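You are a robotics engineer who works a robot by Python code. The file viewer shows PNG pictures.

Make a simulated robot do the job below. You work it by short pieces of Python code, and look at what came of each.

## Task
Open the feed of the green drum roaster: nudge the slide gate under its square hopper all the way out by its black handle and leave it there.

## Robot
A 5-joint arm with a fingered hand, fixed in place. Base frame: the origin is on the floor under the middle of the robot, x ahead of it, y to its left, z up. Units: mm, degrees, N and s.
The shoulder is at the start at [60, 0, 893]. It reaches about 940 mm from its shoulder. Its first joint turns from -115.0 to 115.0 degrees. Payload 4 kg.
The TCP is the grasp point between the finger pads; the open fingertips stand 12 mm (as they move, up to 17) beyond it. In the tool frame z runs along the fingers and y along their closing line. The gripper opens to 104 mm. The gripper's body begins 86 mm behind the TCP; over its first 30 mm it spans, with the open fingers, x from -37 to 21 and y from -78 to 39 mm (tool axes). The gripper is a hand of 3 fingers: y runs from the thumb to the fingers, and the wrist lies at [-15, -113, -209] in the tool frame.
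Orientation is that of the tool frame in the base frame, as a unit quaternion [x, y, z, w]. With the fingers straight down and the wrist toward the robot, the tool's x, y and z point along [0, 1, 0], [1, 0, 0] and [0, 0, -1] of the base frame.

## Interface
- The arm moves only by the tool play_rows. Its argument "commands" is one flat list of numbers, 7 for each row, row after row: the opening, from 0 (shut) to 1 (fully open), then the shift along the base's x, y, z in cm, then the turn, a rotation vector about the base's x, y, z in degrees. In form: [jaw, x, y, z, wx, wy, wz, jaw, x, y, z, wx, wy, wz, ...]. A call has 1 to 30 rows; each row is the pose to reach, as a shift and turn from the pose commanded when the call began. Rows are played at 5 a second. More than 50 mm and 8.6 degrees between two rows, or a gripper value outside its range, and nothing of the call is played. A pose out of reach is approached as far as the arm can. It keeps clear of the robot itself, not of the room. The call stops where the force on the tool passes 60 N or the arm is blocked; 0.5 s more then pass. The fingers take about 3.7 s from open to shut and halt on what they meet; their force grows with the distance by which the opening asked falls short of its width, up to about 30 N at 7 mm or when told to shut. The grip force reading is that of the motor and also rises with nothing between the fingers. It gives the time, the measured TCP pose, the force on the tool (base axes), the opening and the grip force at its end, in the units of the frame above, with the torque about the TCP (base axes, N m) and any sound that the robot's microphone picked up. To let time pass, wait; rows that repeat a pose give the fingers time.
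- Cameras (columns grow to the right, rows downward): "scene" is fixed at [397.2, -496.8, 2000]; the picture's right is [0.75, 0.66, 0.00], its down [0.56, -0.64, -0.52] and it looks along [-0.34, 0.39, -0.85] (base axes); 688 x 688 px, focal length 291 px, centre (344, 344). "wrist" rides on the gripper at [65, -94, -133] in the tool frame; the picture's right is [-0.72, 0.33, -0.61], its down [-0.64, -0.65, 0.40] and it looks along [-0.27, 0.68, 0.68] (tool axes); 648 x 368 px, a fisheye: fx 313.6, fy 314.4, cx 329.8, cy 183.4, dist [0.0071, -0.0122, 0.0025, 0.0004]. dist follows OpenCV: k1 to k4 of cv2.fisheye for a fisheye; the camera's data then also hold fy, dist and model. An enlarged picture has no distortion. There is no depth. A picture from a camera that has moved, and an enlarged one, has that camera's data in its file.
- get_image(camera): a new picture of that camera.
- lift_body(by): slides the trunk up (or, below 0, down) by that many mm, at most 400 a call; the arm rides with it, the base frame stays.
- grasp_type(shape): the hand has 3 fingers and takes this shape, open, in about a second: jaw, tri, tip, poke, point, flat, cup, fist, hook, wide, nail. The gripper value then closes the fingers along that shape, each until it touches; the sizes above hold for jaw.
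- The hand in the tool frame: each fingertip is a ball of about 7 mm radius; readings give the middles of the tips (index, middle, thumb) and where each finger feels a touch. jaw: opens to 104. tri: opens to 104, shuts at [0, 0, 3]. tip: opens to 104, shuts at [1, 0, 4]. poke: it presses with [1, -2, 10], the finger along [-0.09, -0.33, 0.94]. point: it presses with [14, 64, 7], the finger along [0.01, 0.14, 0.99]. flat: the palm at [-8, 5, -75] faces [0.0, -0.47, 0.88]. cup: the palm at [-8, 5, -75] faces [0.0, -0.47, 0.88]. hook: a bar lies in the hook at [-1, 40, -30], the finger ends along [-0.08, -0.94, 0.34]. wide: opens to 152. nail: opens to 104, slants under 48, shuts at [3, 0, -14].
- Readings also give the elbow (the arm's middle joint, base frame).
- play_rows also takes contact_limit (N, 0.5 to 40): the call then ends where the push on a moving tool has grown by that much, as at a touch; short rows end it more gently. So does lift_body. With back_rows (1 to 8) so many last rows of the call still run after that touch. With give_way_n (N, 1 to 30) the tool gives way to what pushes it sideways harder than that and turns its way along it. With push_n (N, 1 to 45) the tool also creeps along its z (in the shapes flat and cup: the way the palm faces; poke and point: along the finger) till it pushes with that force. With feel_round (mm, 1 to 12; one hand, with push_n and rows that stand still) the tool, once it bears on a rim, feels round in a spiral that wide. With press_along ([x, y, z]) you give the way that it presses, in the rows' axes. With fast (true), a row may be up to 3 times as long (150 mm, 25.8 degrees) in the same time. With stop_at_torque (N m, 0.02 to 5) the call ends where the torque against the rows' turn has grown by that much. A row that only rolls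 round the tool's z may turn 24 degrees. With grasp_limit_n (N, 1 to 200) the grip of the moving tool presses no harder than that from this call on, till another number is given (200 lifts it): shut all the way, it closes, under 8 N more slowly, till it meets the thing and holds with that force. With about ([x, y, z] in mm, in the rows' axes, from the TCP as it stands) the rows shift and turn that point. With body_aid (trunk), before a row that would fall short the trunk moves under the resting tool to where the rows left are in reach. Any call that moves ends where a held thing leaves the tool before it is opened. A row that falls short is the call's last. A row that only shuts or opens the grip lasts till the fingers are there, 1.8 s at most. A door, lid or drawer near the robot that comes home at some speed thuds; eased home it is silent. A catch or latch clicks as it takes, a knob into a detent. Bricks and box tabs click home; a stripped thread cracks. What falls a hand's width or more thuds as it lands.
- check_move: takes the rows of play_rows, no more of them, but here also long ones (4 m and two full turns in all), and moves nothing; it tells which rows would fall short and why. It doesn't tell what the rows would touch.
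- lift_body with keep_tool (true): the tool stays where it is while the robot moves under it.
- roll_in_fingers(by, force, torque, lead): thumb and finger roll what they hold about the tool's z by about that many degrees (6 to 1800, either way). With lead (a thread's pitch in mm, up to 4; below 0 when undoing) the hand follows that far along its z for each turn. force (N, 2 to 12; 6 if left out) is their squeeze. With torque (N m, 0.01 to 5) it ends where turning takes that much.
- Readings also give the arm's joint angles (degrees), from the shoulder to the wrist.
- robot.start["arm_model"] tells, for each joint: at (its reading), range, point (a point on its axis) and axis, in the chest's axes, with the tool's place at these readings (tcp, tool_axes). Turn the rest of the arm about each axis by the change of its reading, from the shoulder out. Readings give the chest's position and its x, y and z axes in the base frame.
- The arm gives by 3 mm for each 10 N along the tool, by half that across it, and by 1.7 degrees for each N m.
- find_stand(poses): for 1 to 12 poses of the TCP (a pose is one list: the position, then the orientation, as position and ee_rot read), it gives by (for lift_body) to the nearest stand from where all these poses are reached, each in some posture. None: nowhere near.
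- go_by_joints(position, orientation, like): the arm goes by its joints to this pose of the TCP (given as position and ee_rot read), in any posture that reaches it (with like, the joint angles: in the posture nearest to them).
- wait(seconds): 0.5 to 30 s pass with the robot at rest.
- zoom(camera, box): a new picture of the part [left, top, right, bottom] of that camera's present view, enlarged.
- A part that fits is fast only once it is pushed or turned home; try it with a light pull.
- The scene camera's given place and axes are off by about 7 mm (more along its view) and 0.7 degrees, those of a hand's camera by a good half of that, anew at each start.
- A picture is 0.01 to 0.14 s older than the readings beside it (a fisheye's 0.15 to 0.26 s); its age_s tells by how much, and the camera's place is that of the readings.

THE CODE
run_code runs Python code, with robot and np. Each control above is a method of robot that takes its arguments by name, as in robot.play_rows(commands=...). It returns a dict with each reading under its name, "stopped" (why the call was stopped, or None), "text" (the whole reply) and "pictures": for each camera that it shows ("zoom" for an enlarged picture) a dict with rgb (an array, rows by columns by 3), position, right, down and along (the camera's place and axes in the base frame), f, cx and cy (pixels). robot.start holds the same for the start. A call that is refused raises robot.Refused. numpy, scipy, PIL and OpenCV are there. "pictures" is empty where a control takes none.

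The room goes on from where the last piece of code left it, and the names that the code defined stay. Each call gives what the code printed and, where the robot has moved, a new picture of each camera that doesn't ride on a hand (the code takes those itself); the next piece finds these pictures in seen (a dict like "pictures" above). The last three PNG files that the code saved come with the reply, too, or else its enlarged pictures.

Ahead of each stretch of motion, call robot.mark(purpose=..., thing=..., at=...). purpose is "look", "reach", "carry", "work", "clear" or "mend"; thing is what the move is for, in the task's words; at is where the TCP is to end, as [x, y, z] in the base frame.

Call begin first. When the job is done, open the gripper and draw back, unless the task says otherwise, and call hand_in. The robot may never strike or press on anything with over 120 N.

Request:
begin()

```text
The code runs in /workdir/runs/start0.
clock: 0.0
position: [453.3, 29.4, 1342.8]
ee_rot: [0.684, 0.686, 0.188, 0.16]
force: [0.4, 0.3, 0.3]
moment: [0.01, -0.01, -0.02]
finger_gap: 103.7
finger_force: 0.0
shape: jaw
fingertips: [[6.4, 57.8, 3.5], [-11.5, 59.1, 3.8], [0.4, -59.3, 1.9]]
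joint angles: [-1.8, -17.6, 0.0, 70.5, 0.0, 61.4, 2.4]
elbow: [-6.4, -1.9, 1227.6]
trunk travel left (down, up): [-406.0, 584.0]
chest position: [0.5, -1.9, 894.3]
chest axes: [[1.0, 0.0, 0.0], [0.0, 1.0, -0.0001], [0.0, 0.0001, 1.0]]
at 0 s; pictures: scene
```

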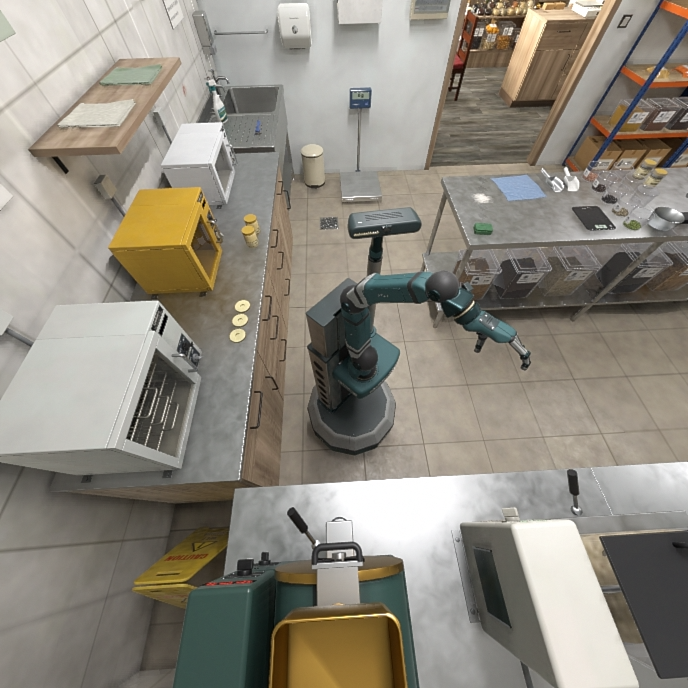

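```python
import json
print({k:v for k,v in robot.start.items() if k not in ('pictures',)})
from PIL import Image
z=robot.zoom(camera='scene',box=[250,480,430,660])
Image.fromarray(z['pictures']['zoom']['rgb']).save('z1.png')
print({k:v for k,v in z['pictures']['zoom'].items() if k!='rgb'})
w=robot.get_image(camera='wrist')
Image.fromarray(w['pictures']['wrist']['rgb']).save('w1.png')
print({k:v for k,v in w['pictures']['wrist'].items() if k!='rgb'})
print({k:v for k,v in robot.start['pictures']['scene'].items() if k!='rgb'})
z2=robot.zoom(camera='scene',box=[290,510,390,610])
Image.fromarray(z2['pictures']['zoom']['rgb']).save('z2.png')
```

```text
{'stopped': None, 'text': 'clock: 0.0\nposition: [453.3, 29.4, 1342.8]\nee_rot: [0.684, 0.686, 0.188, 0.16]\nforce: [0.4, 0.3, 0.3]\nmoment: [0.01, -0.01, -0.02]\nfinger_gap: 103.7\nfinger_force: 0.0\nshape: jaw\nfingertips: [[6.4, 57.8, 3.5], [-11.5, 59.1, 3.8], [0.4, -59.3, 1.9]]\njoint angles: [-1.8, -17.6, 0.0, 70.5, 0.0, 61.4, 2.4]\nelbow: [-6.4, -1.9, 1227.6]\ntrunk travel left (down, up): [-406.0, 584.0]\nchest position: [0.5, -1.9, 894.3]\nchest axes: [[1.0, 0.0, 0.0], [0.0, 1.0, -0.0001], [0.0, 0.0001, 1.0]]', 'clock': 0.0, 'position': [453.3, 29.4, 1342.8], 'ee_rot': [0.684, 0.686, 0.188, 0.16], 'force': [0.4, 0.3, 0.3], 'moment': [0.01, -0.01, -0.02], 'finger_gap': 103.7, 'finger_force': 0.0, 'shape': 'jaw', 'fingertips': [[6.4, 57.8, 3.5], [-11.5, 59.1, 3.8], [0.4, -59.3, 1.9]], 'joint angles': [-1.8, -17.6, 0.0, 70.5, 0.0, 61.4, 2.4], 'elbow': [-6.4, -1.9, 1227.6], 'trunk travel left (down, up)': [-406.0, 584.0], 'chest position': [0.5, -1.9, 894.3], 'chest axes': [[1.0, 0.0, 0.0], [0.0, 1.0, -0.0001], [0.0, 0.0001, 1.0]], 'arm_model': {'at': [-1.76, -17.57, 0.0, 70.55, 0.0, 61.42, 2.41], 'range': [[-112.0, 112.0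], [-18.0, 155.0], [0.0, 0.0], [2.0, 147.0], [0.0, 0.0], [-115.0, 115.0], [-172.0, 172.0]], 'point': [[60.0, -0.1, -99.9], [60.0, -0.1, 0.1], [29.3, -1.0, 97.1], [-6.8, -2.2, 334.9], [61.3, -0.1, 433.0], [253.7, 5.8, 578.2], [317.4, 7.8, 549.3]], 'axis': [[0.0, 0.0001, -1.0], [-0.0307, 0.9995, 0.0001], [0.0, 0.0, 0.0], [-0.0307, 0.9995, 0.0001], [0.0, 0.0, 0.0], [-0.0307, 0.9995, 0.0001], [0.9102, 0.028, -0.4131]], 'slides': [False, False, False, False, False, False, False], 'tcp': [453.2, 28.6, 449.5], 'tool_axes': [[-0.0134, 0.9992, 0.0383], [0.8783, -0.0066, 0.478], [0.4779, 0.0401, -0.8775]]}}
{'position': array([ 397.2, -496.8, 2000. ]), 'right': array([0.7501, 0.6613, 0.    ]), 'down': array([ 0.5643, -0.6401, -0.5214]), 'along': array([-0.3448,  0.3911, -0.8533]), 'f': 1112.6, 'cx': 359.3, 'cy': -519.8, 'age_s': 0.113}
{'position': array([ 307.1,   88.3, 1415. ]), 'right': array([ 0.0031, -0.7446,  0.6676]), 'down': array([-0.3713, -0.6206, -0.6906]), 'along': array([ 0.9285, -0.2456, -0.2783]), 'f': 313.6, 'cx': 329.8, 'cy': 183.4, 'fy': 314.4, 'dist': array([ 0.0071, -0.0122,  0.0025,  0.0004]), 'model': 'fisheye', 'age_s': 0.212}
{'position': array([ 397.2, -496.8, 2000. ]), 'right': array([0.7501, 0.6613, 0.    ]), 'down': array([ 0.5643, -0.6401, -0.5214]), 'along': array([-0.3448,  0.3911, -0.8533]), 'f': 291.1, 'cx': 344.0, 'cy': 344.0, 'age_s': 0.113}
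at 0 s; pictures: z1.png, w1.png, z2.png
```

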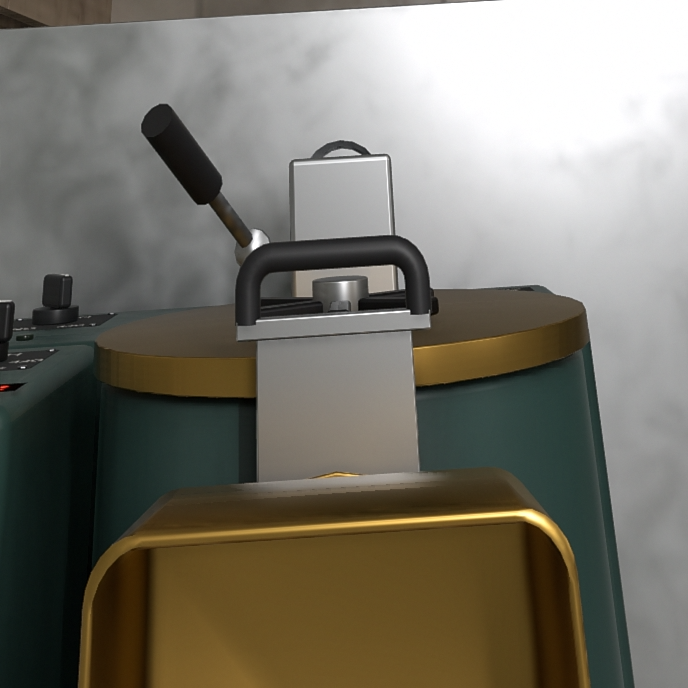

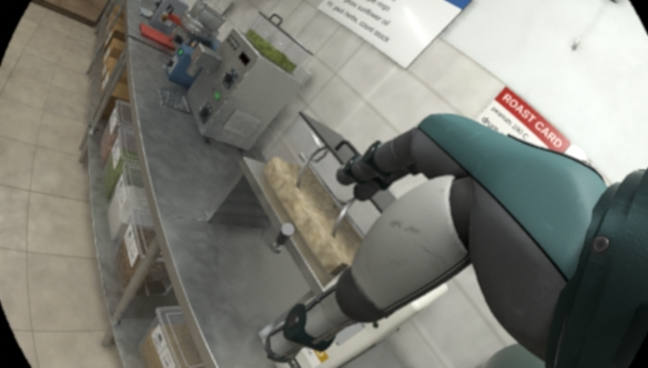

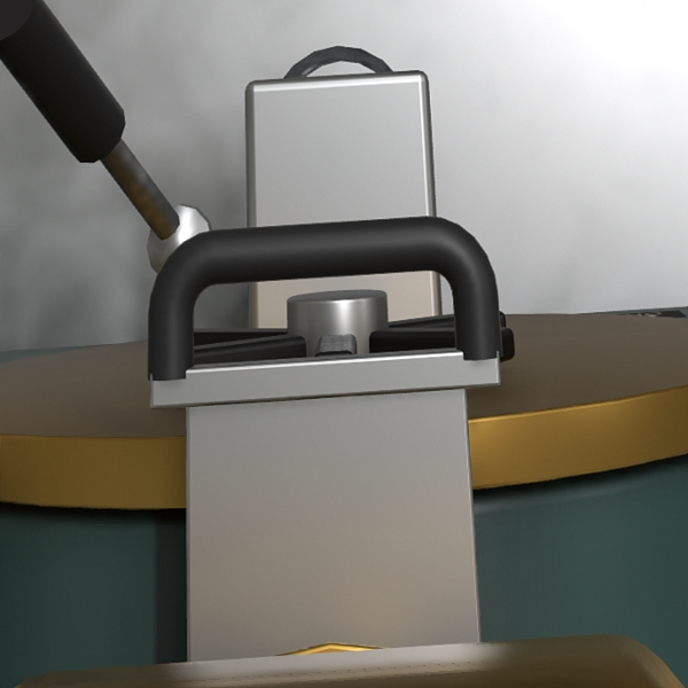

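```python
z=robot.zoom(camera='scene',box=[160,428,420,688])
Image.fromarray(z['pictures']['zoom']['rgb']).save('z1.png')
z=robot.zoom(camera='scene',box=[428,428,688,688])
Image.fromarray(z['pictures']['zoom']['rgb']).save('z3.png')
Image.fromarray(w['pictures']['wrist']['rgb']).resize((1296,736),Image.LANCZOS).save('w1.png')
from scipy.spatial.transform import Rotation as R
am=robot.start['arm_model']
chest0=np.array(robot.start['chest position'])
def fk(q,chest=chest0):
    p=np.array(am['tcp']);M=np.array(am['tool_axes']).T
    pts=[np.array(x) for x in am['point']]
    for i in range(6,-1,-1):
        a=np.array(am['axis'][i])
        if np.linalg.norm(a)<.5: continue
        r=R.from_rotvec(a/np.linalg.norm(a)*np.radians(q[i]-am['at'][i]))
        c=np.array(am['point'][i])
        p=c+r.apply(p-c);M=r.as_matrix()@M
        for j in range(i+1,7): pts[j]=c+r.apply(pts[j]-c)
    return p+chest,R.from_matrix(M),[x+chest for x in pts]
print(fk(robot.start['joint angles'])[0],fk(robot.start['joint angles'])[1].as_quat())
```

```text
[ 453.3880374    26.95923141 1344.47545289] [0.68342811 0.68648595 0.18933901 0.16066673]
at 0 s; pictures: z1.png, z3.png, w1.png
```

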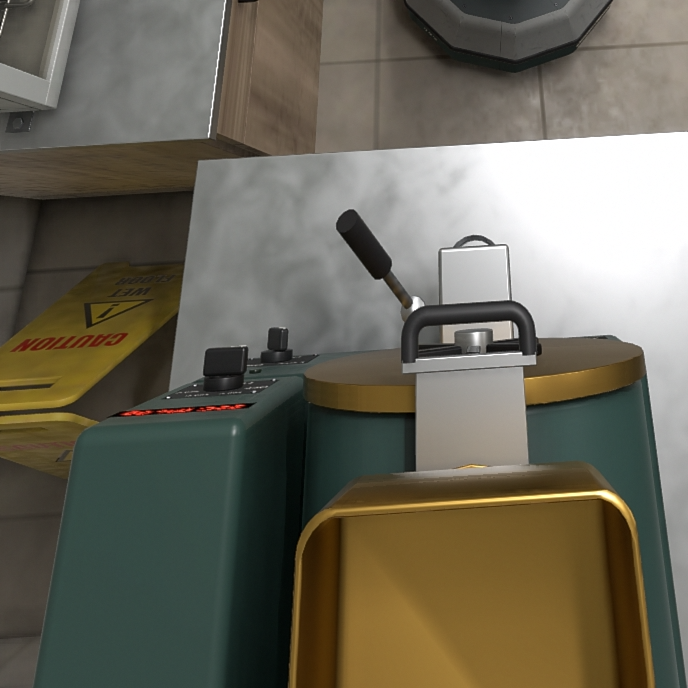

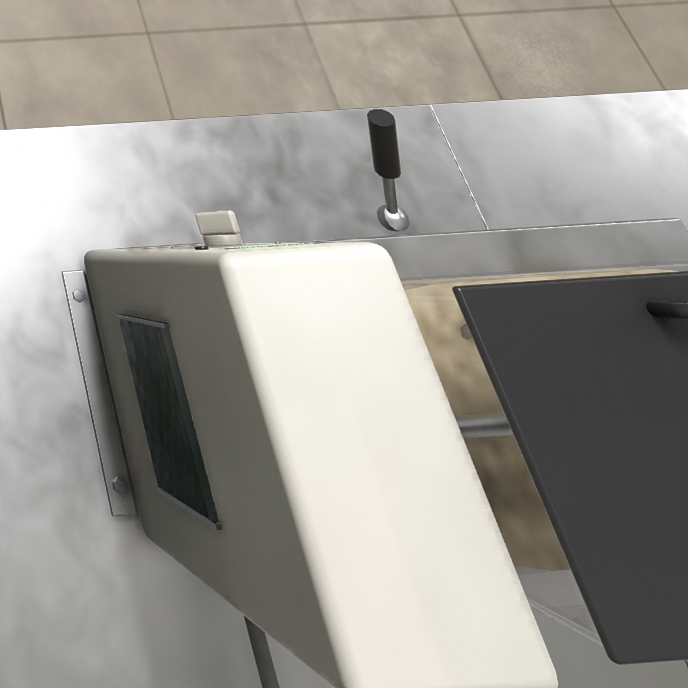

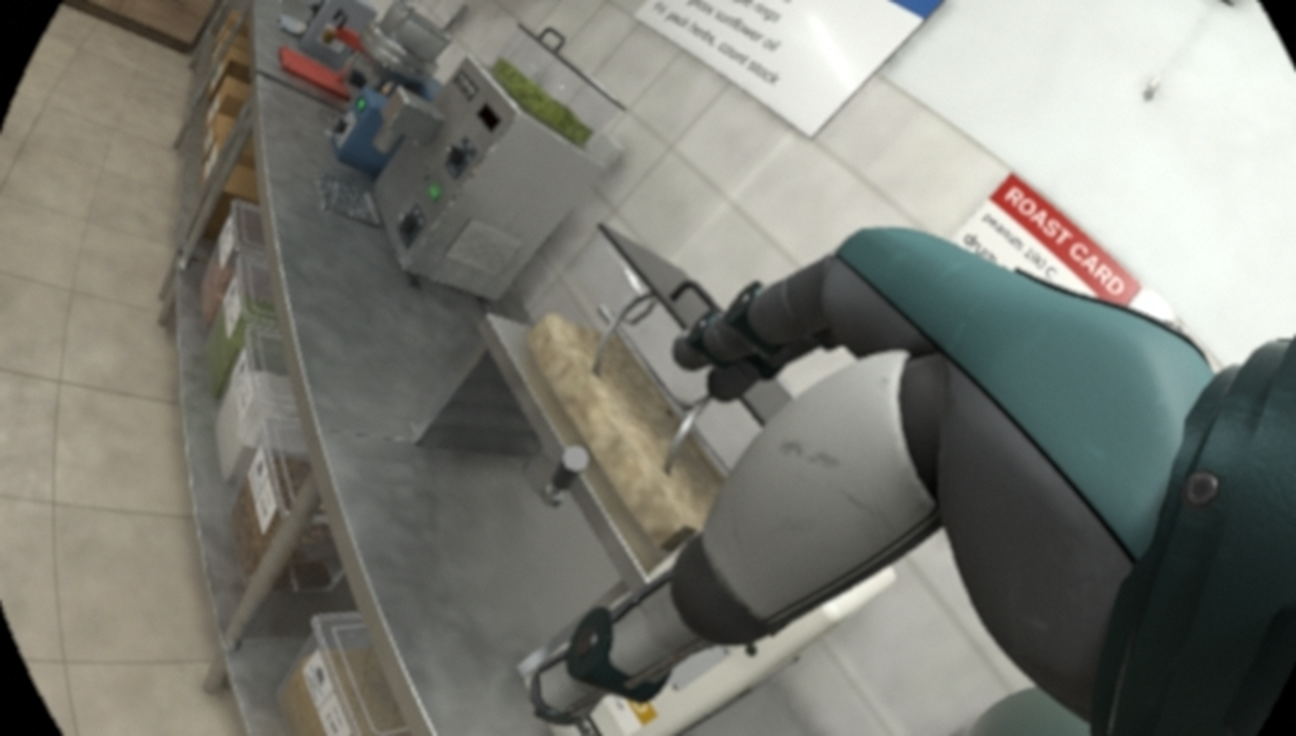

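```python
import cv2
def ray(pic,u,v):
    if pic.get('model')=='fisheye':
        K=np.array([[pic['f'],0,pic['cx']],[0,pic['fy'],pic['cy']],[0,0,1.]])
        x,y=cv2.fisheye.undistortPoints(np.array([[[u,v]]],float),K,np.array(pic['dist'],float))[0,0]
    else:
        x=(u-pic['cx'])/pic['f'];y=(v-pic['cy'])/pic['f']
    d=np.array(pic['along'])+x*np.array(pic['right'])+y*np.array(pic['down'])
    return np.array(pic['position'],float),d/np.linalg.norm(d)
def proj(pic,P):
    d=np.array(P,float)-pic['position']
    c=np.array([d@pic['right'],d@pic['down'],d@pic['along']])
    if pic.get('model')=='fisheye':
        r=np.hypot(c[0],c[1]);th=np.arctan2(r,c[2]);k=pic['dist']
        td=th*(1+k[0]*th**2+k[1]*th**4+k[2]*th**6+k[3]*th**8)
        return np.array([pic['cx']+pic['f']*td*c[0]/r,pic['cy']+pic['fy']*td*c[1]/r])
    return np.array([pic['cx']+pic['f']*c[0]/c[2],pic['cy']+pic['f']*c[1]/c[2]])
def tri(*rays):
    A=np.zeros((3,3));b=np.zeros(3)
    for o,d in rays:
        M=np.eye(3)-np.outer(d,d);A+=M;b+=M@o
    P=np.linalg.solve(A,b)
    return P,[float(np.linalg.norm(np.cross(P-o,d))) for o,d in rays]
def atz(r,z): return r[0]+r[1]*(z-r[0][2])/r[1][2]
np.set_printoptions(precision=1,suppress=True)
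S=robot.start['pictures']['scene'];W0=w['pictures']['wrist'];Z3=z['pictures']['zoom'];Z2=z2['pictures']['zoom']
print('lever top',tri(ray(Z3,380,116),ray(W0,574/2,459/2)))
print('seam',tri(ray(Z3,430,105),ray(W0,322/2,430/2)))
print('lid corner',tri(ray(Z3,681,220),ray(W0,487/2,314/2)))
for zz in (800,900): print('edge',atz(ray(S,235,489),zz),atz(ray(S,688,462),zz))
for zz in (1200,1250,1300,1350,1400,1450):
    a=atz(ray(Z2,151,407),zz);b=atz(ray(Z2,501,384),zz);h=atz(ray(Z2,322,250),zz)
    print(zz,h,np.linalg.norm(a-b),np.degrees(np.arctan2(*(b-a)[1::-1])),np.degrees(np.arctan2(h[1]+2,h[0]-60.5)),np.hypot(h[1]+2,h[0]-60.5), 'lever',atz(ray(S,291,511),zz))
```

```text
lever top (array([ 763.6,  -27.6, 1175.2]), [8.907560920521718, 8.907560920521831])
seam (array([933.1, 188.4, 894. ]), [13.07797371909452, 13.077973719094915])
lid corner (array([1054.7,  110.2, 1106.2]), [10.938813765950286, 10.9388137659503])
edge [  25.7 -685.9  800. ] [1265.5  532.4  800. ]
edge [  56.6 -670.1  900. ] [1193.1  446.6  900. ]
1200 [ 416.2 -543.  1200. ] 111.61341748346686 44.402446392972045 -56.67288888595414 647.479311456138 lever [ 287.8 -563.8 1200. ]
1250 [ 415.  -540.1 1250. ] 104.63757889075032 44.40244639297211 -56.62022717503176 644.4132527082643 lever [ 294.6 -559.6 1250. ]
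1300 [ 413.9 -537.2 1300. ] 97.66174029803359 44.40244639297209 -56.567061994732825 641.347743553917 lever [ 301.4 -555.4 1300. ]
1350 [ 412.7 -534.3 1350. ] 90.68590170531691 44.40244639297204 -56.513386183170475 638.2827919117681 lever [ 308.3 -551.2 1350. ]
1400 [ 411.5 -531.4 1400. ] 83.71006311260015 44.402446392972024 -56.45919244380548 635.2184058518668 lever [ 315.1 -547.1 1400. ]
1450 [ 410.3 -528.6 1450. ] 76.73422451988355 44.40244639297213 -56.40447334231233 632.1545935992378 lever [ 322.  -542.9 1450. ]
at 0 s; pictures: none, as the robot has not moved
```

```python
from scipy.optimize import least_squares
def ik(P,pitch,roll=0.,q0=None,chest=chest0):
    # pitch: tool z below the horizontal
    q0=q0 if q0 is not None else [56,0,0,60,0,20,0]
    def full(x): return [x[0],x[1],0,x[2],0,x[3],roll]
    def f(x):
        p,r,_=fk(full(x),chest)
        return np.r_[p-P,3*(np.degrees(np.arcsin(-r.as_matrix()[2,2]))-pitch)]
    s=least_squares(f,[q0[0],q0[1],q0[3],q0[5]])
    return np.array(full(s.x)),s.cost
def show(r):
    print(r['text'])
def rows_from(poses,jaws,p0,r0):
    out=[]
    for (p,r),j in zip(poses,jaws):
        out+=[float(j),*((np.array(p)-p0)/10),*np.degrees((r*r0.inv()).as_rotvec())]
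    return [float(x) for x in out]
def ease(n): 
    t=np.arange(1,n+1)/n
    return t*t*(3-2*t)
az=np.radians(-57.5)
Ppre=np.array([60.5+490*np.cos(az),-2+490*np.sin(az),1415])
q1,c=ik(Ppre,28);print(q1,c,Ppre,fk(q1)[1].as_matrix().round(2).tolist())
qs=np.array(robot.start['joint angles'])
p0=np.array(robot.start['position']);r0=R.from_quat(robot.start['ee_rot'])
off=p0-fk(qs)[0]
e=ease(15)
poses=[(fk(qs+(q1-qs)*s)[0]+off*(1-s),fk(qs+(q1-qs)*s)[1]) for s in e]
cmd=rows_from(poses,1-0.5*np.arange(1,16)/15,p0,r0)
print(np.array(cmd).reshape(-1,7))
print(robot.check_move(commands=cmd)['text'])
```

```text
[ 59.3 -15.6   0.   81.    0.   15.6   0. ] 2.6255305686604627e-19 [ 323.8 -415.3 1415. ] [[0.86, 0.24, 0.45], [0.51, -0.4, -0.76], [-0.0, 0.88, -0.47]]
[[  1.    0.2  -0.5   0.1   0.   -0.6  -0.7]
 [  0.9   0.8  -2.1   0.3  -0.1  -1.8  -2.8]
 [  0.9   1.5  -4.5   0.7  -0.3  -3.6  -6.2]
 [  0.9   2.1  -7.8   1.2  -0.7  -6.  -10.5]
 [  0.8   2.5 -11.7   1.7  -1.5  -8.7 -15.5]
 [  0.8   2.5 -16.2   2.4  -2.6 -11.7 -21.1]
 [  0.8   1.8 -21.    3.1  -4.2 -14.7 -26.9]
 [  0.7   0.4 -25.8   3.8  -6.1 -17.8 -32.8]
 [  0.7  -1.5 -30.4   4.6  -8.3 -20.6 -38.6]
 [  0.7  -3.8 -34.5   5.3 -10.7 -23.2 -44. ]
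 [  0.6  -6.4 -38.    5.9 -13.2 -25.4 -48.9]
 [  0.6  -8.9 -40.8   6.4 -15.4 -27.1 -53. ]
 [  0.6 -11.  -42.8   6.9 -17.3 -28.4 -56.1]
 [  0.5 -12.4 -44.    7.1 -18.6 -29.2 -58.1]
 [  0.5 -13.  -44.5   7.2 -19.1 -29.5 -58.8]]
every row is in reach
fingertips at the last pose, as now bent (base frame): [[344.0, -439.0, 1465.0], [330.0, -448.0, 1465.0], [310.0, -394.0, 1362.0]]
at 0 s; pictures: scene
```

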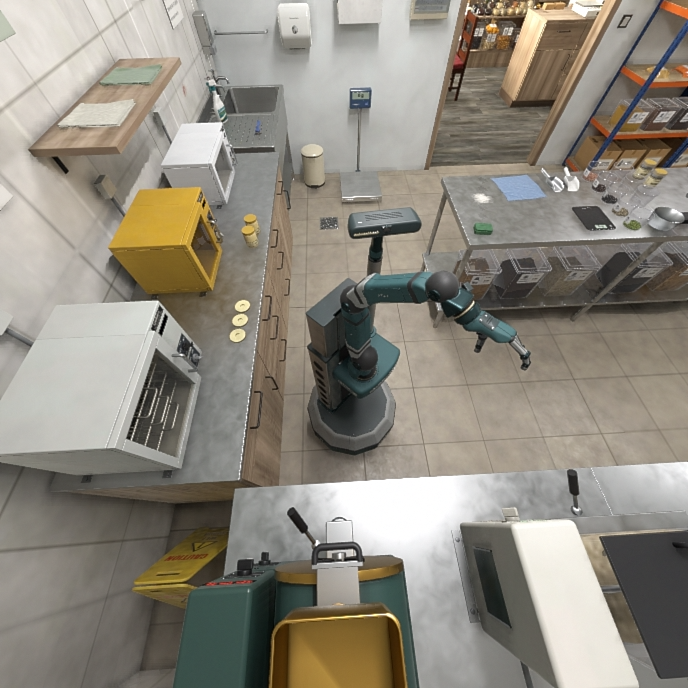

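```python
n=18;e=ease(n)
poses=[(fk(qs+(q1-qs)*s)[0]+off*(1-s),fk(qs+(q1-qs)*s)[1]) for s in e]
cmd=rows_from(poses,1-0.5*np.arange(1,n+1)/n,p0,r0)
robot.mark(purpose='reach',thing='black handle of the slide gate',at=[float(x) for x in Ppre])
r=robot.play_rows(commands=cmd);show(r)
Pc,Rc=poses[-1]
W1=robot.get_image(camera='wrist')['pictures']['wrist']
Image.fromarray(W1['rgb']).resize((1296,736),Image.LANCZOS).save('w1.png')
for zz in (1250,1300,1350,1400,1450): print(zz,2*proj(W1,atz(ray(Z2,322,250),zz)))
```

```text
clock: 4.1
position: [323.6, -415.1, 1415.5]
ee_rot: [0.827, 0.226, 0.138, 0.497]
force: [0.7, 0.7, 0.4]
moment: [0.02, -0.01, -0.01]
finger_gap: 52.0
finger_force: 0.1
shape: jaw
fingertips: [[5.8, 33.5, 4.1], [-10.8, 32.5, 5.0], [-0.9, -33.4, 3.1]]
joint angles: [59.4, -15.1, 0.0, 80.4, 0.0, 15.7, 0.2]
elbow: [32.4, 45.4, 1230.8]
joints allow a turn about the tool's z of: [0.0, 0.0]
trunk travel left (down, up): [-406.0, 584.0]
chest position: [0.5, -1.9, 894.3]
chest axes: [[1.0, 0.0, 0.0], [0.0, 1.0, -0.0001], [0.0, 0.0001, 1.0]]
1250 [332.  680.7]
1300 [381.5 611.7]
1350 [437.5 535.6]
1400 [498.1 455.5]
1450 [560.6 375.1]
at 4 s; pictures: scene, w1.png
```

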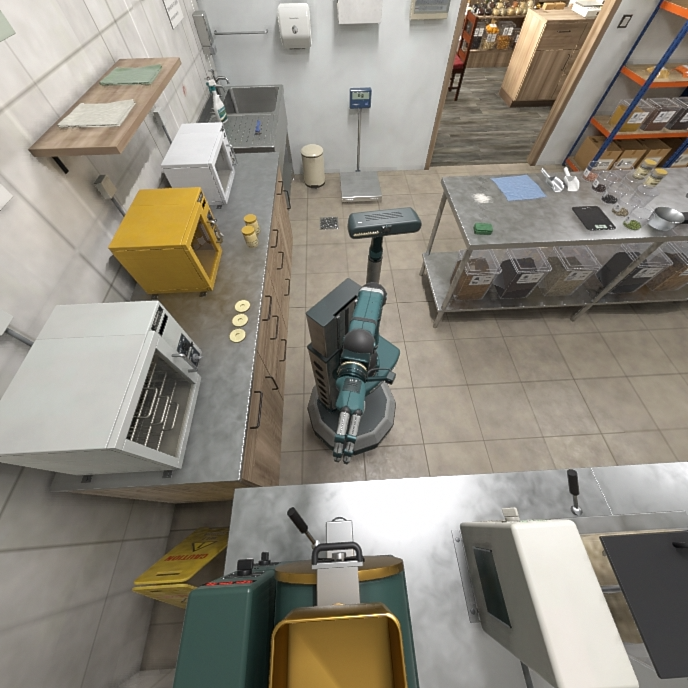

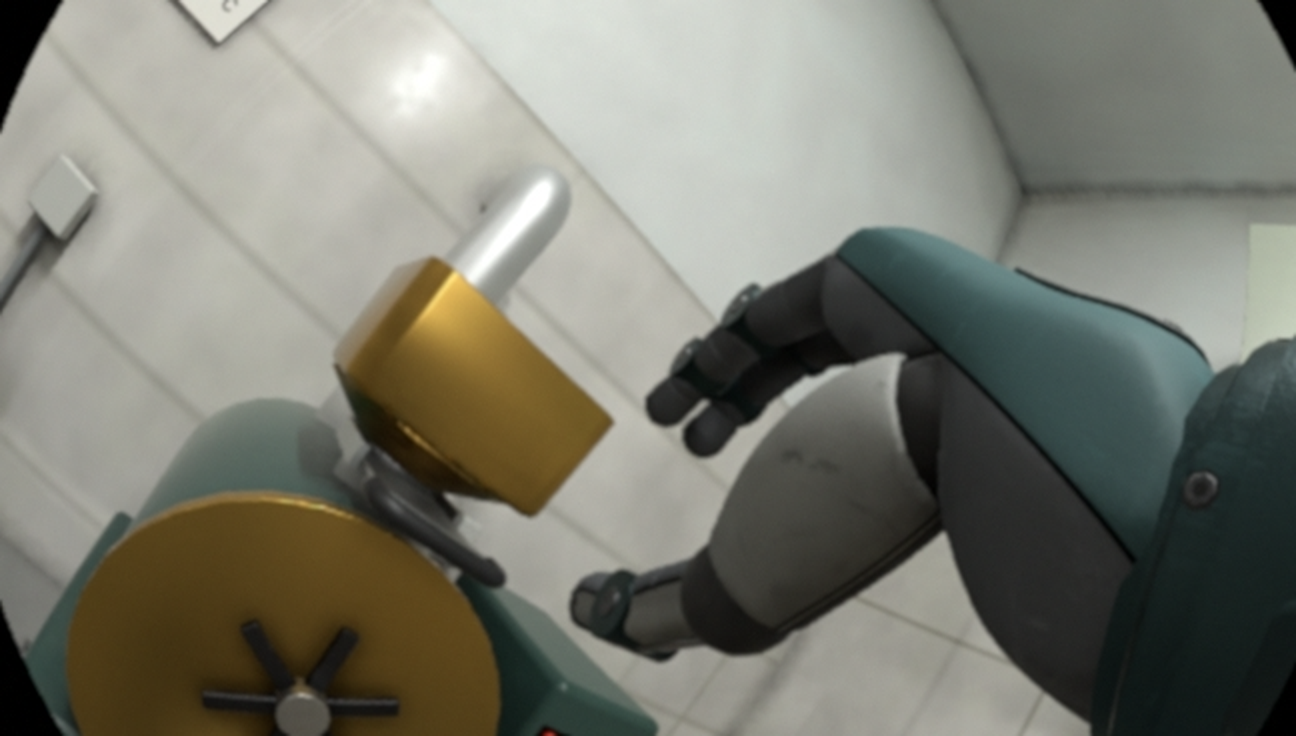

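```python
WZ=robot.zoom(camera='wrist',box=[155,200,275,320])['pictures']['zoom']
im=(255*(WZ['rgb']/255.)**0.7).astype(np.uint8)
Image.fromarray(im).save('a.png');print(im.shape,{k:v for k,v in WZ.items() if k!='rgb'})
SZ=robot.zoom(camera='scene',box=[300,390,400,490])['pictures']['zoom']
im=SZ['rgb'].copy()
Rm=R.from_quat(r['ee_rot']);Pm=np.array(r['position'])
for t in r['fingertips']:
    P=Pm+Rm.apply(t);u=proj(SZ,P);print(P,u,2*proj(W1,P))
    cv2.circle(im,tuple(int(x) for x in u),int(7*SZ['f']/((P-SZ['position'])@SZ['along'])),(255,0,0),1)
Image.fromarray(im).save('b.png')
```

```text
(648, 648, 3) {'position': array([ 299.6, -243.2, 1393.9]), 'right': array([-0.8, -0. ,  0.6]), 'down': array([-0.5, -0.4, -0.8]), 'along': array([ 0.2, -0.9,  0.3]), 'f': 1306.7, 'cx': 878.4, 'cy': -53.3, 'age_s': 0.227}
[ 338.4 -428.8 1443.2] [305.9 502.9] [668.4 399.5]
[ 324.3 -437.6 1441.8] [243.4 492.6] [702.6 435. ]
[ 316.3 -404.4 1384.5] [304.2 418.1] [605.6 596.2]
at 4 s; pictures: a.png, b.png
```

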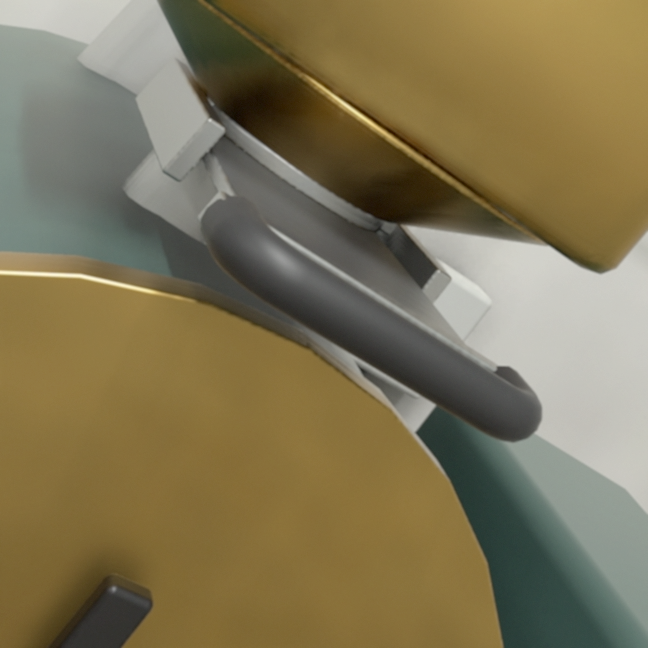

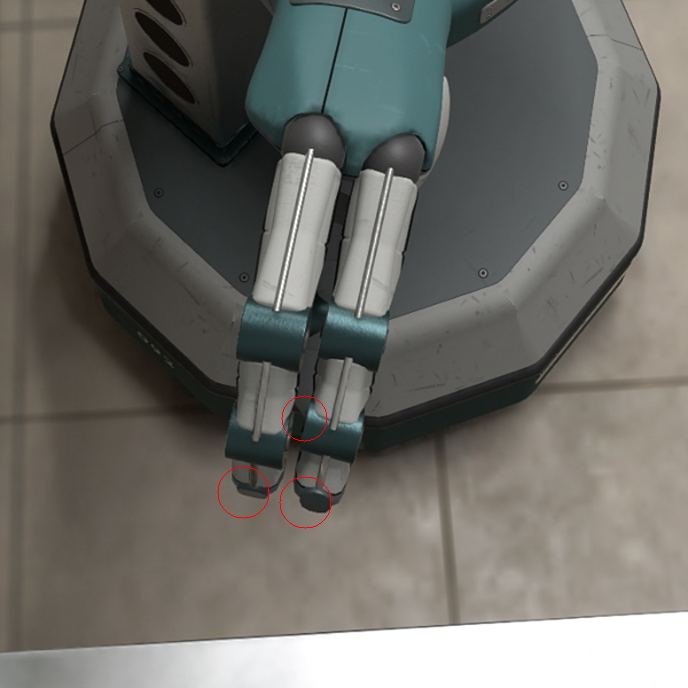

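```python
tipP=Pm+Rm.apply(np.mean(r['fingertips'][:2],axis=0))
corr=tipP-atz(ray(SZ,288,480.5),tipP[2]);print('corr',corr)
def sc(p):
    q=dict(p);q['position']=p['position']+corr;return q
Z2c=sc(Z2)
print('corner L',tri(ray(Z2c,465,255),ray(WZ,252,252)))
print('corner R',tri(ray(Z2c,185,272),ray(WZ,513,410)))
# plane of the bar from wrist
o,d1=ray(WZ,300,291);_,d2=ray(WZ,480,396);nrm=np.cross(d1,d2)
oo,dd=ray(Z2c,323,250);H=oo+dd*((o-oo)@nrm)/(dd@nrm);print('H',H,proj(WZ,H))
u_out=np.array([np.cos(np.radians(134.4)),np.sin(np.radians(134.4)),0]);u_lat=np.array([u_out[1],-u_out[0],0])
for name,px in dict(front=(322,222),back=(324,277),lip=(326,360),lipback=(327,396),inL=(194,330),inR=(455,315),hopper=(335,648)).items():
    P=atz(ray(Z2c,*px),H[2]);print(name,round((P-H)@u_out,1),round((P-H)@u_lat,1))
print('hub',tri(ray(Z2c,337,298),ray(W1,303/2,714/2)))
im=(255*(WZ['rgb']/255.)**0.7).astype(np.uint8)
for s in (-30,0,30):
    P=H+s*u_lat;cv2.circle(im,tuple(int(x) for x in proj(WZ,P)),int(6*WZ['f']/((P-WZ['position'])@WZ['along'])),(255,0,0),1)
Image.fromarray(im).save('a.png')
```

```text
corr [ 0.2 -5.5  0. ]
corner L (array([ 440.6, -516.4, 1347.3]), [2.023423234495652, 2.023423234495703])
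corner R (array([ 387.6, -568. , 1347.8]), [1.2016358834981298, 1.2016358834982508])
H [ 413.1 -539.9 1346.3] [379.9 337.6]
front 6.2 -0.0
back -5.9 0.0
lip -23.8 -0.2
lipback -31.3 -0.2
inL -15.6 -34.7
inR -16.0 34.3
hopper -81.1 -0.3
hub (array([ 426. , -554.8, 1212.7]), [2.331815753885208, 2.3318157538851376])
at 4 s; pictures: a.png
```

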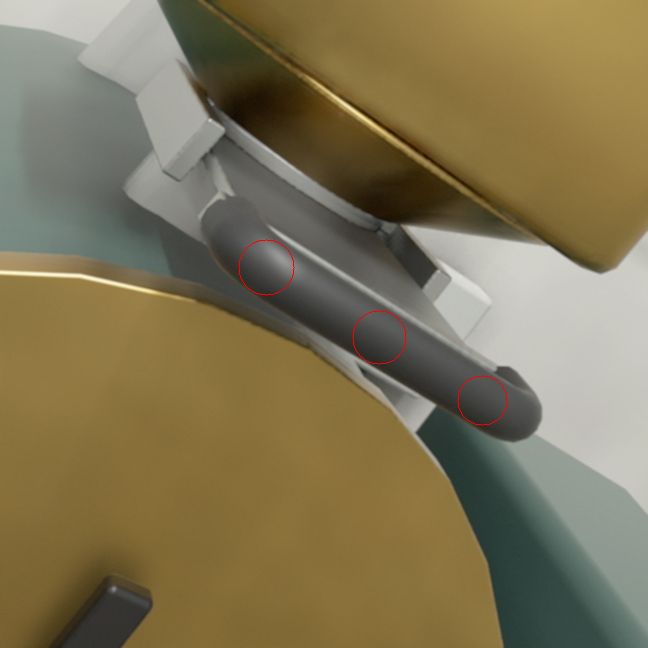

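```python
H[2]=1346.7
qg,_=ik(H,20,q0=q1);Mg=fk(qg)[1].as_matrix()
G=H+3*Mg[:,2]+1.5*u_lat
qg,_=ik(G,20,q0=q1);print(G,qg)
for d in (40,80,120): print(d,ik(G+d*u_out,20,q0=qg))
n=11;e=ease(n)
C=G-70*Mg[:,2]
poses=[]
for s in e:
    P=(1-s)**2*Pc+2*s*(1-s)*C+s*s*G
    q,_=ik(P,28-8*s,q0=q1);poses.append(fk(q)[:2])
cmd=rows_from(poses,0.5-0.14*e,Pc,Rc)
ck=robot.check_move(commands=cmd)['text'];print(ck)
if ck.startswith('every row'):
    robot.mark(purpose='reach',thing='black handle of the slide gate',at=[float(x) for x in G])
    r=robot.play_rows(commands=cmd);show(r);Pc,Rc=poses[-1]
    W2=robot.zoom(camera='wrist',box=[220,160,400,340])['pictures']['zoom']
    im=(255*(W2['rgb']/255.)**0.7).astype(np.uint8)
    for s in (-30,0,30):
        P=H+s*u_lat;cv2.circle(im,tuple(int(x) for x in proj(W2,P)),int(6*W2['f']/((P-W2['position'])@W2['along'])),(255,0,0),1)
    Image.fromarray(im).save('a.png')
    Image.fromarray(robot.zoom(camera='scene',box=[290,490,390,590])['pictures']['zoom']['rgb']).save('b.png')
```

```text
[ 415.7 -541.2 1345.7] [ 58.    4.3   0.   78.6   0.  -10.    0. ]
40 (array([ 58.8,  -2.5,   0. ,  86.3,   0. , -10.8,   0. ]), np.float64(3.3731692307250465e-26))
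80 (array([ 59.7,  -9.1,   0. ,  92.9,   0. , -10.8,   0. ]), np.float64(4.3635014246071596e-23))
120 (array([ 60.8, -15.5,   0. ,  98.7,   0. , -10.2,   0. ]), np.float64(3.4493389892236547e-19))
every row is in reach
fingertips at the last pose, as now bent (base frame): [[429.0, -551.0, 1375.0], [414.0, -560.0, 1375.0], [410.0, -535.0, 1313.0]]
clock: 6.8
position: [416.8, -541.9, 1344.8]
ee_rot: [0.789, 0.226, 0.159, 0.549]
force: [-0.4, -0.8, -0.6]
moment: [0.0, 0.02, 0.0]
finger_gap: 36.7
finger_force: 0.0
shape: jaw
fingertips: [[6.1, 24.9, 3.5], [-10.9, 26.0, 3.4], [-0.2, -26.5, 2.5]]
joint angles: [58.0, 4.8, 0.0, 77.9, 0.0, -9.5, 0.1]
elbow: [93.7, -56.5, 1227.3]
joints allow a turn about the tool's z of: [0.0, 0.0]
trunk travel left (down, up): [-406.0, 584.0]
chest position: [0.6, -2.1, 894.3]
chest axes: [[1.0, 0.0, -0.0001], [0.0, 1.0, 0.0001], [0.0001, -0.0001, 1.0]]
at 7 s; pictures: scene, a.png, b.png
```

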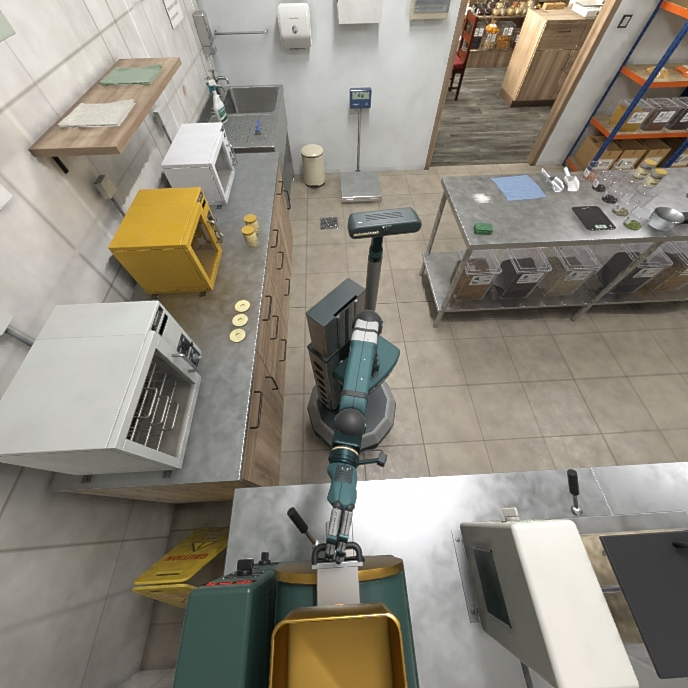

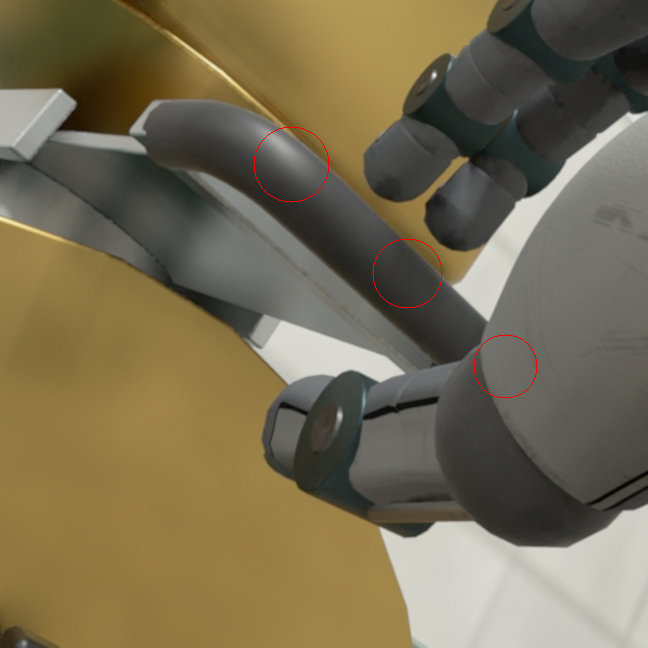

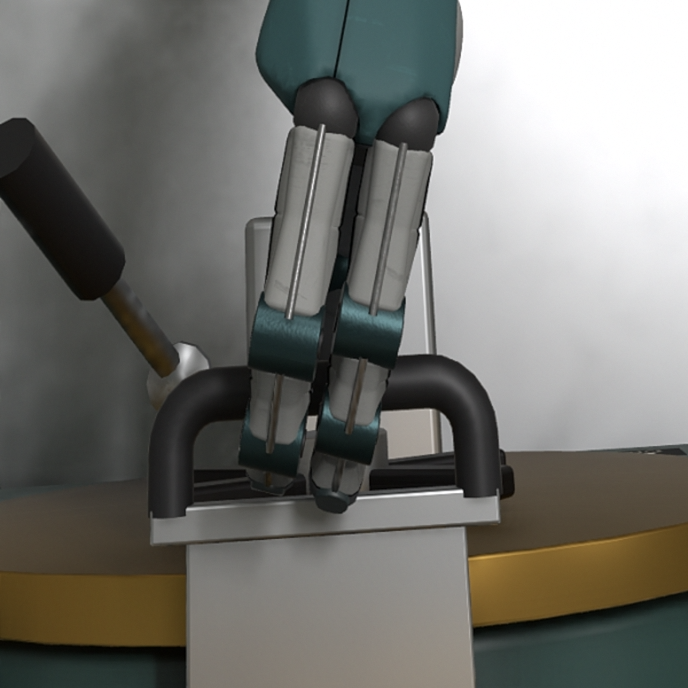

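```python
robot.mark(purpose='reach',thing='black handle of the slide gate',at=[float(x) for x in G])
r=robot.play_rows(commands=[0,0,0,0,0,0,0],grasp_limit_n=20);show(r)
def look(box=[270,460,410,600]):
    global W2,SZ2
    W2=robot.zoom(camera='wrist',box=[200,150,400,350])['pictures']['zoom']
    Image.fromarray((255*(W2['rgb']/255.)**0.7).astype(np.uint8)).save('a.png')
    SZ2=robot.zoom(camera='scene',box=box)['pictures']['zoom']
    Image.fromarray(SZ2['rgb']).save('b.png')
look([290,490,390,590])
```

```text
clock: 8.7
position: [415.8, -541.9, 1343.3]
ee_rot: [0.789, 0.227, 0.159, 0.549]
force: [2.8, 0.6, -0.6]
mean force: [0.42, -0.56, 1.25]
moment: [0.01, 0.05, 0.0]
finger_gap: 3.4
finger_force: 19.7
shape: jaw
fingertips: [[2.6, 3.9, 2.8], [-11.3, 8.0, 2.0], [-1.4, -6.3, 1.7]]
touch: [[3.3, 3.1, -2.0], [-12.5, 5.1, -1.5], [0.3, -4.6, -4.8]]
joint angles: [58.0, 4.8, 0.0, 77.9, 0.0, -9.4, 0.1]
elbow: [93.7, -56.5, 1227.3]
joints allow a turn about the tool's z of: [0.0, 0.0]
trunk travel left (down, up): [-406.0, 584.0]
chest position: [0.9, -2.0, 894.2]
chest axes: [[1.0, 0.0002, -0.0005], [-0.0002, 1.0, 0.0], [0.0005, 0.0, 1.0]]
at 9 s; pictures: scene, a.png, b.png
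```

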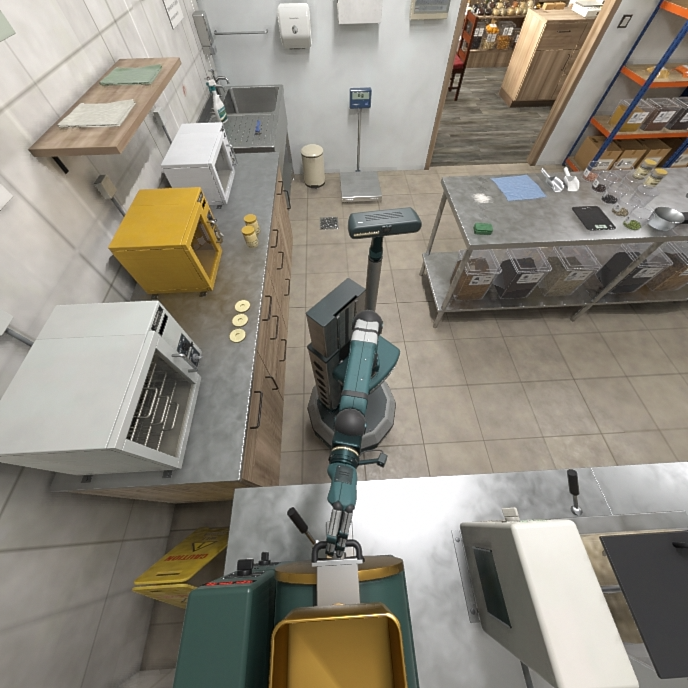

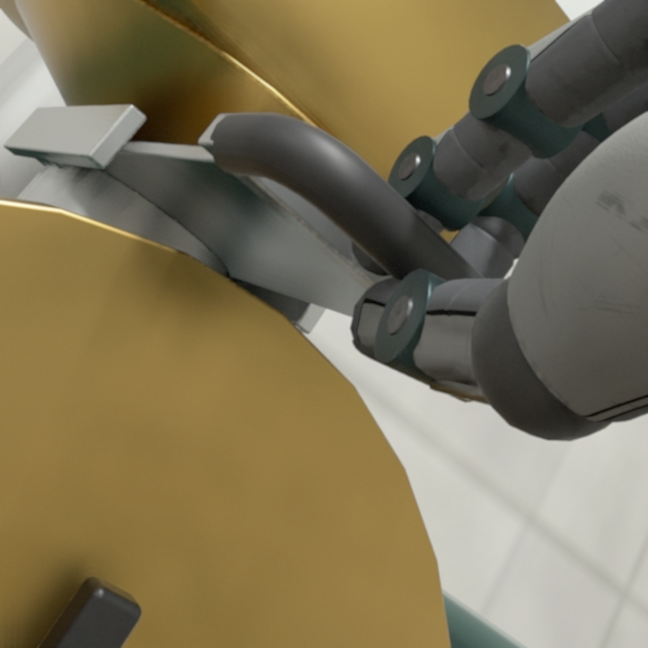

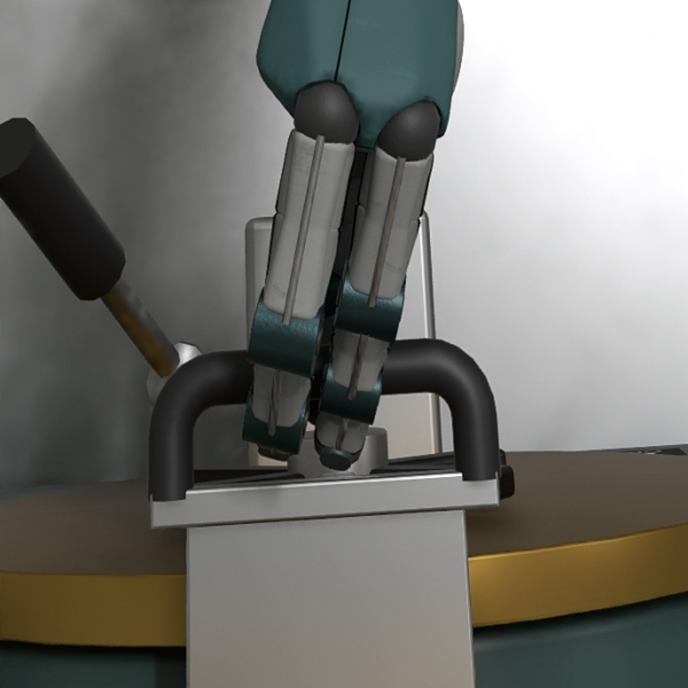

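```python
poses=[]
for d in np.r_[2,np.arange(6,103,4.)]:
    q,_=ik(G+d*u_out,20,q0=qg);poses.append(fk(q)[:2])
cmd=rows_from(poses,np.zeros(len(poses)),Pc,Rc)
ck=robot.check_move(commands=cmd)['text'];print(ck)
Pg=np.array(r['position'])
if ck.startswith('every row'):
    robot.mark(purpose='work',thing='slide gate, by its black handle',at=[float(x) for x in G+70*u_out])
    r=robot.play_rows(commands=cmd,contact_limit=10);show(r)
    print('moved',(np.array(r['position'])-Pg)@u_out,(np.array(r['position'])-Pg)@u_lat,'force along',np.array(r['force'])@u_out)
    look([280,490,400,610])
```

```text
every row is in reach
fingertips at the last pose, as now bent (base frame): [[349.0, -471.0, 1348.0], [337.0, -478.0, 1352.0], [343.0, -469.0, 1338.0]]
clock: 13.3
position: [368.8, -492.7, 1344.3]
ee_rot: [0.792, 0.215, 0.154, 0.551]
force: [2.0, -4.6, 0.1]
moment: [0.14, -0.03, 0.03]
finger_gap: 2.1
finger_force: 19.7
shape: jaw
fingertips: [[8.0, 2.9, 3.5], [-11.1, 7.0, 3.1], [0.3, -5.3, 1.2]]
touch: [[10.4, 3.5, -2.3], [-12.2, 4.8, -1.2], [-0.9, -3.5, -6.1]]
joint angles: [59.6, -6.9, 0.0, 90.9, 0.0, -10.8, 0.3]
elbow: [58.2, 2.7, 1234.4]
joints allow a turn about the tool's z of: [0.0, 0.0]
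trunk travel left (down, up): [-406.0, 584.0]
chest position: [-0.8, -0.9, 893.2]
chest axes: [[1.0, -0.0001, -0.0005], [0.0001, 1.0, 0.0008], [0.0005, -0.0008, 1.0]]
stopped in row 21: the force on the tool changed by as much as was asked; the commanded pose now lies on the row's line, as far along as the tool got
moved 68.03623284206209 0.8432204105158244 force along -4.685901007337626
at 13 s; pictures: scene, a.png, b.png
```

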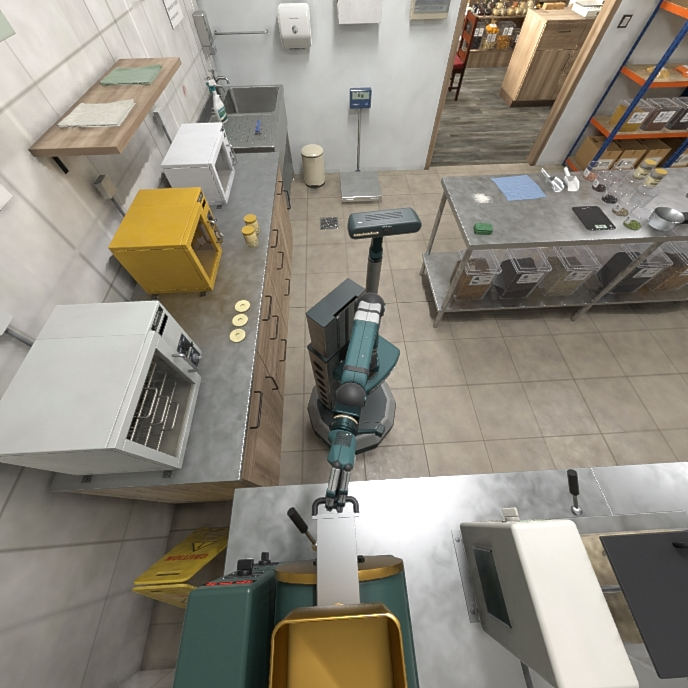

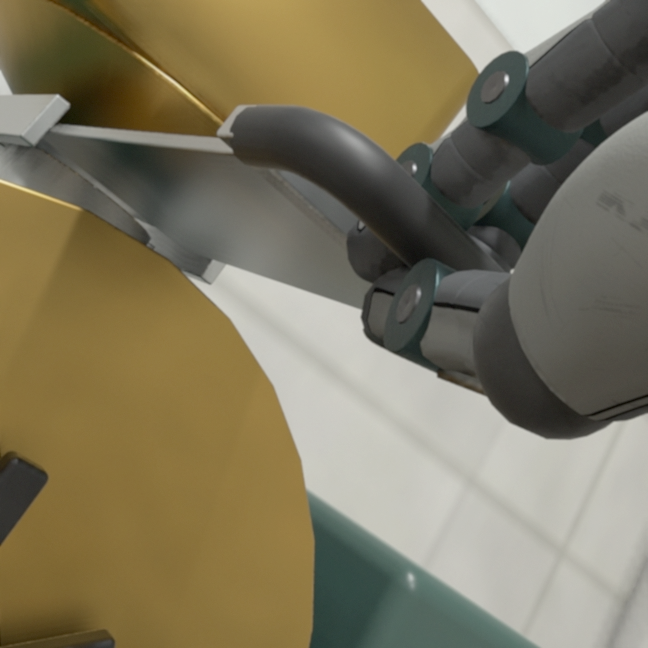

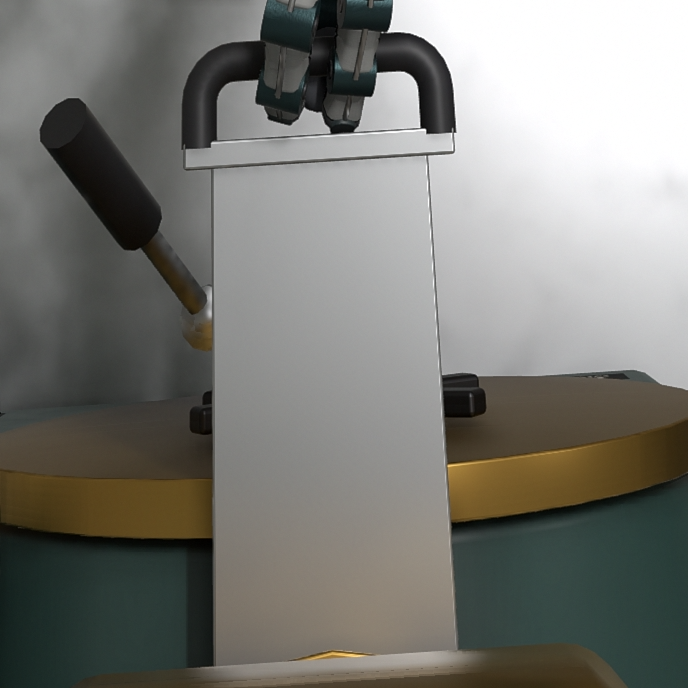

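```python
def lip_pos(pic):
    p=sc(pic)
    # brightness profile along the slide, beside the fingers: front edge of the black bar
    from scipy.ndimage import map_coordinates
    ds=np.arange(40,100,0.1)
    uv=np.array([proj(p,H+d*u_out+24*u_lat) for d in ds])
    g=map_coordinates(p['rgb'].mean(2),[uv[:,1],uv[:,0]],order=1,cval=255)
    k=np.where(g<120)[0]
    return ds[k[0]],ds[k[-1]]
print('bar before',lip_pos(SZ2))
P1=np.array(r['position']);d1=(P1-G)@u_out
qb,_=ik(G+d1*u_out,20,q0=qg);Pc,Rc=fk(qb)[:2]
poses=[fk(ik(G+(d1+d)*u_out,20,q0=qg)[0])[:2] for d in np.arange(2,21,2.)]
robot.mark(purpose='work',thing='slide gate, light pull against its stop',at=[float(x) for x in P1+3*u_out])
r=robot.play_rows(commands=rows_from(poses,np.zeros(len(poses)),Pc,Rc),contact_limit=12);show(r)
print('moved',(np.array(r['position'])-P1)@u_out,'force along',np.array(r['force'])@u_out)
look([280,480,400,600]);print('bar after',lip_pos(SZ2))
```

```text
bar before (np.float64(44.80000000000007), np.float64(92.20000000000074))
clock: 14.9
position: [370.1, -493.0, 1341.0]
ee_rot: [0.791, 0.216, 0.149, 0.552]
force: [13.5, -3.6, 0.8]
moment: [0.08, 0.08, 0.02]
finger_gap: 2.6
finger_force: 20.0
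shape: jaw
fingertips: [[2.9, 3.7, 2.8], [-11.1, 7.3, 3.1], [-3.9, -4.8, 0.8]]
touch: [[3.1, 5.1, -1.4], [-11.9, 5.7, -2.2], [-1.6, -3.1, -5.0]]
joint angles: [59.5, -7.0, 0.0, 91.0, 0.0, -10.7, 0.0]
elbow: [56.9, 3.6, 1237.1]
joints allow a turn about the tool's z of: [0.0, 0.0]
trunk travel left (down, up): [-406.0, 584.0]
chest position: [1.7, -0.2, 893.5]
chest axes: [[1.0, 0.0006, -0.002], [-0.0006, 1.0, 0.0005], [0.002, -0.0005, 1.0]]
stopped in row 5: the force on the tool changed by as much as was asked; the commanded pose now lies on the row's line, as far along as the tool got
moved -1.1239041465572321 force along -12.017556743608527
bar after (np.float64(44.80000000000007), np.float64(99.90000000000086))
at 15 s; pictures: scene, a.png, b.png
```

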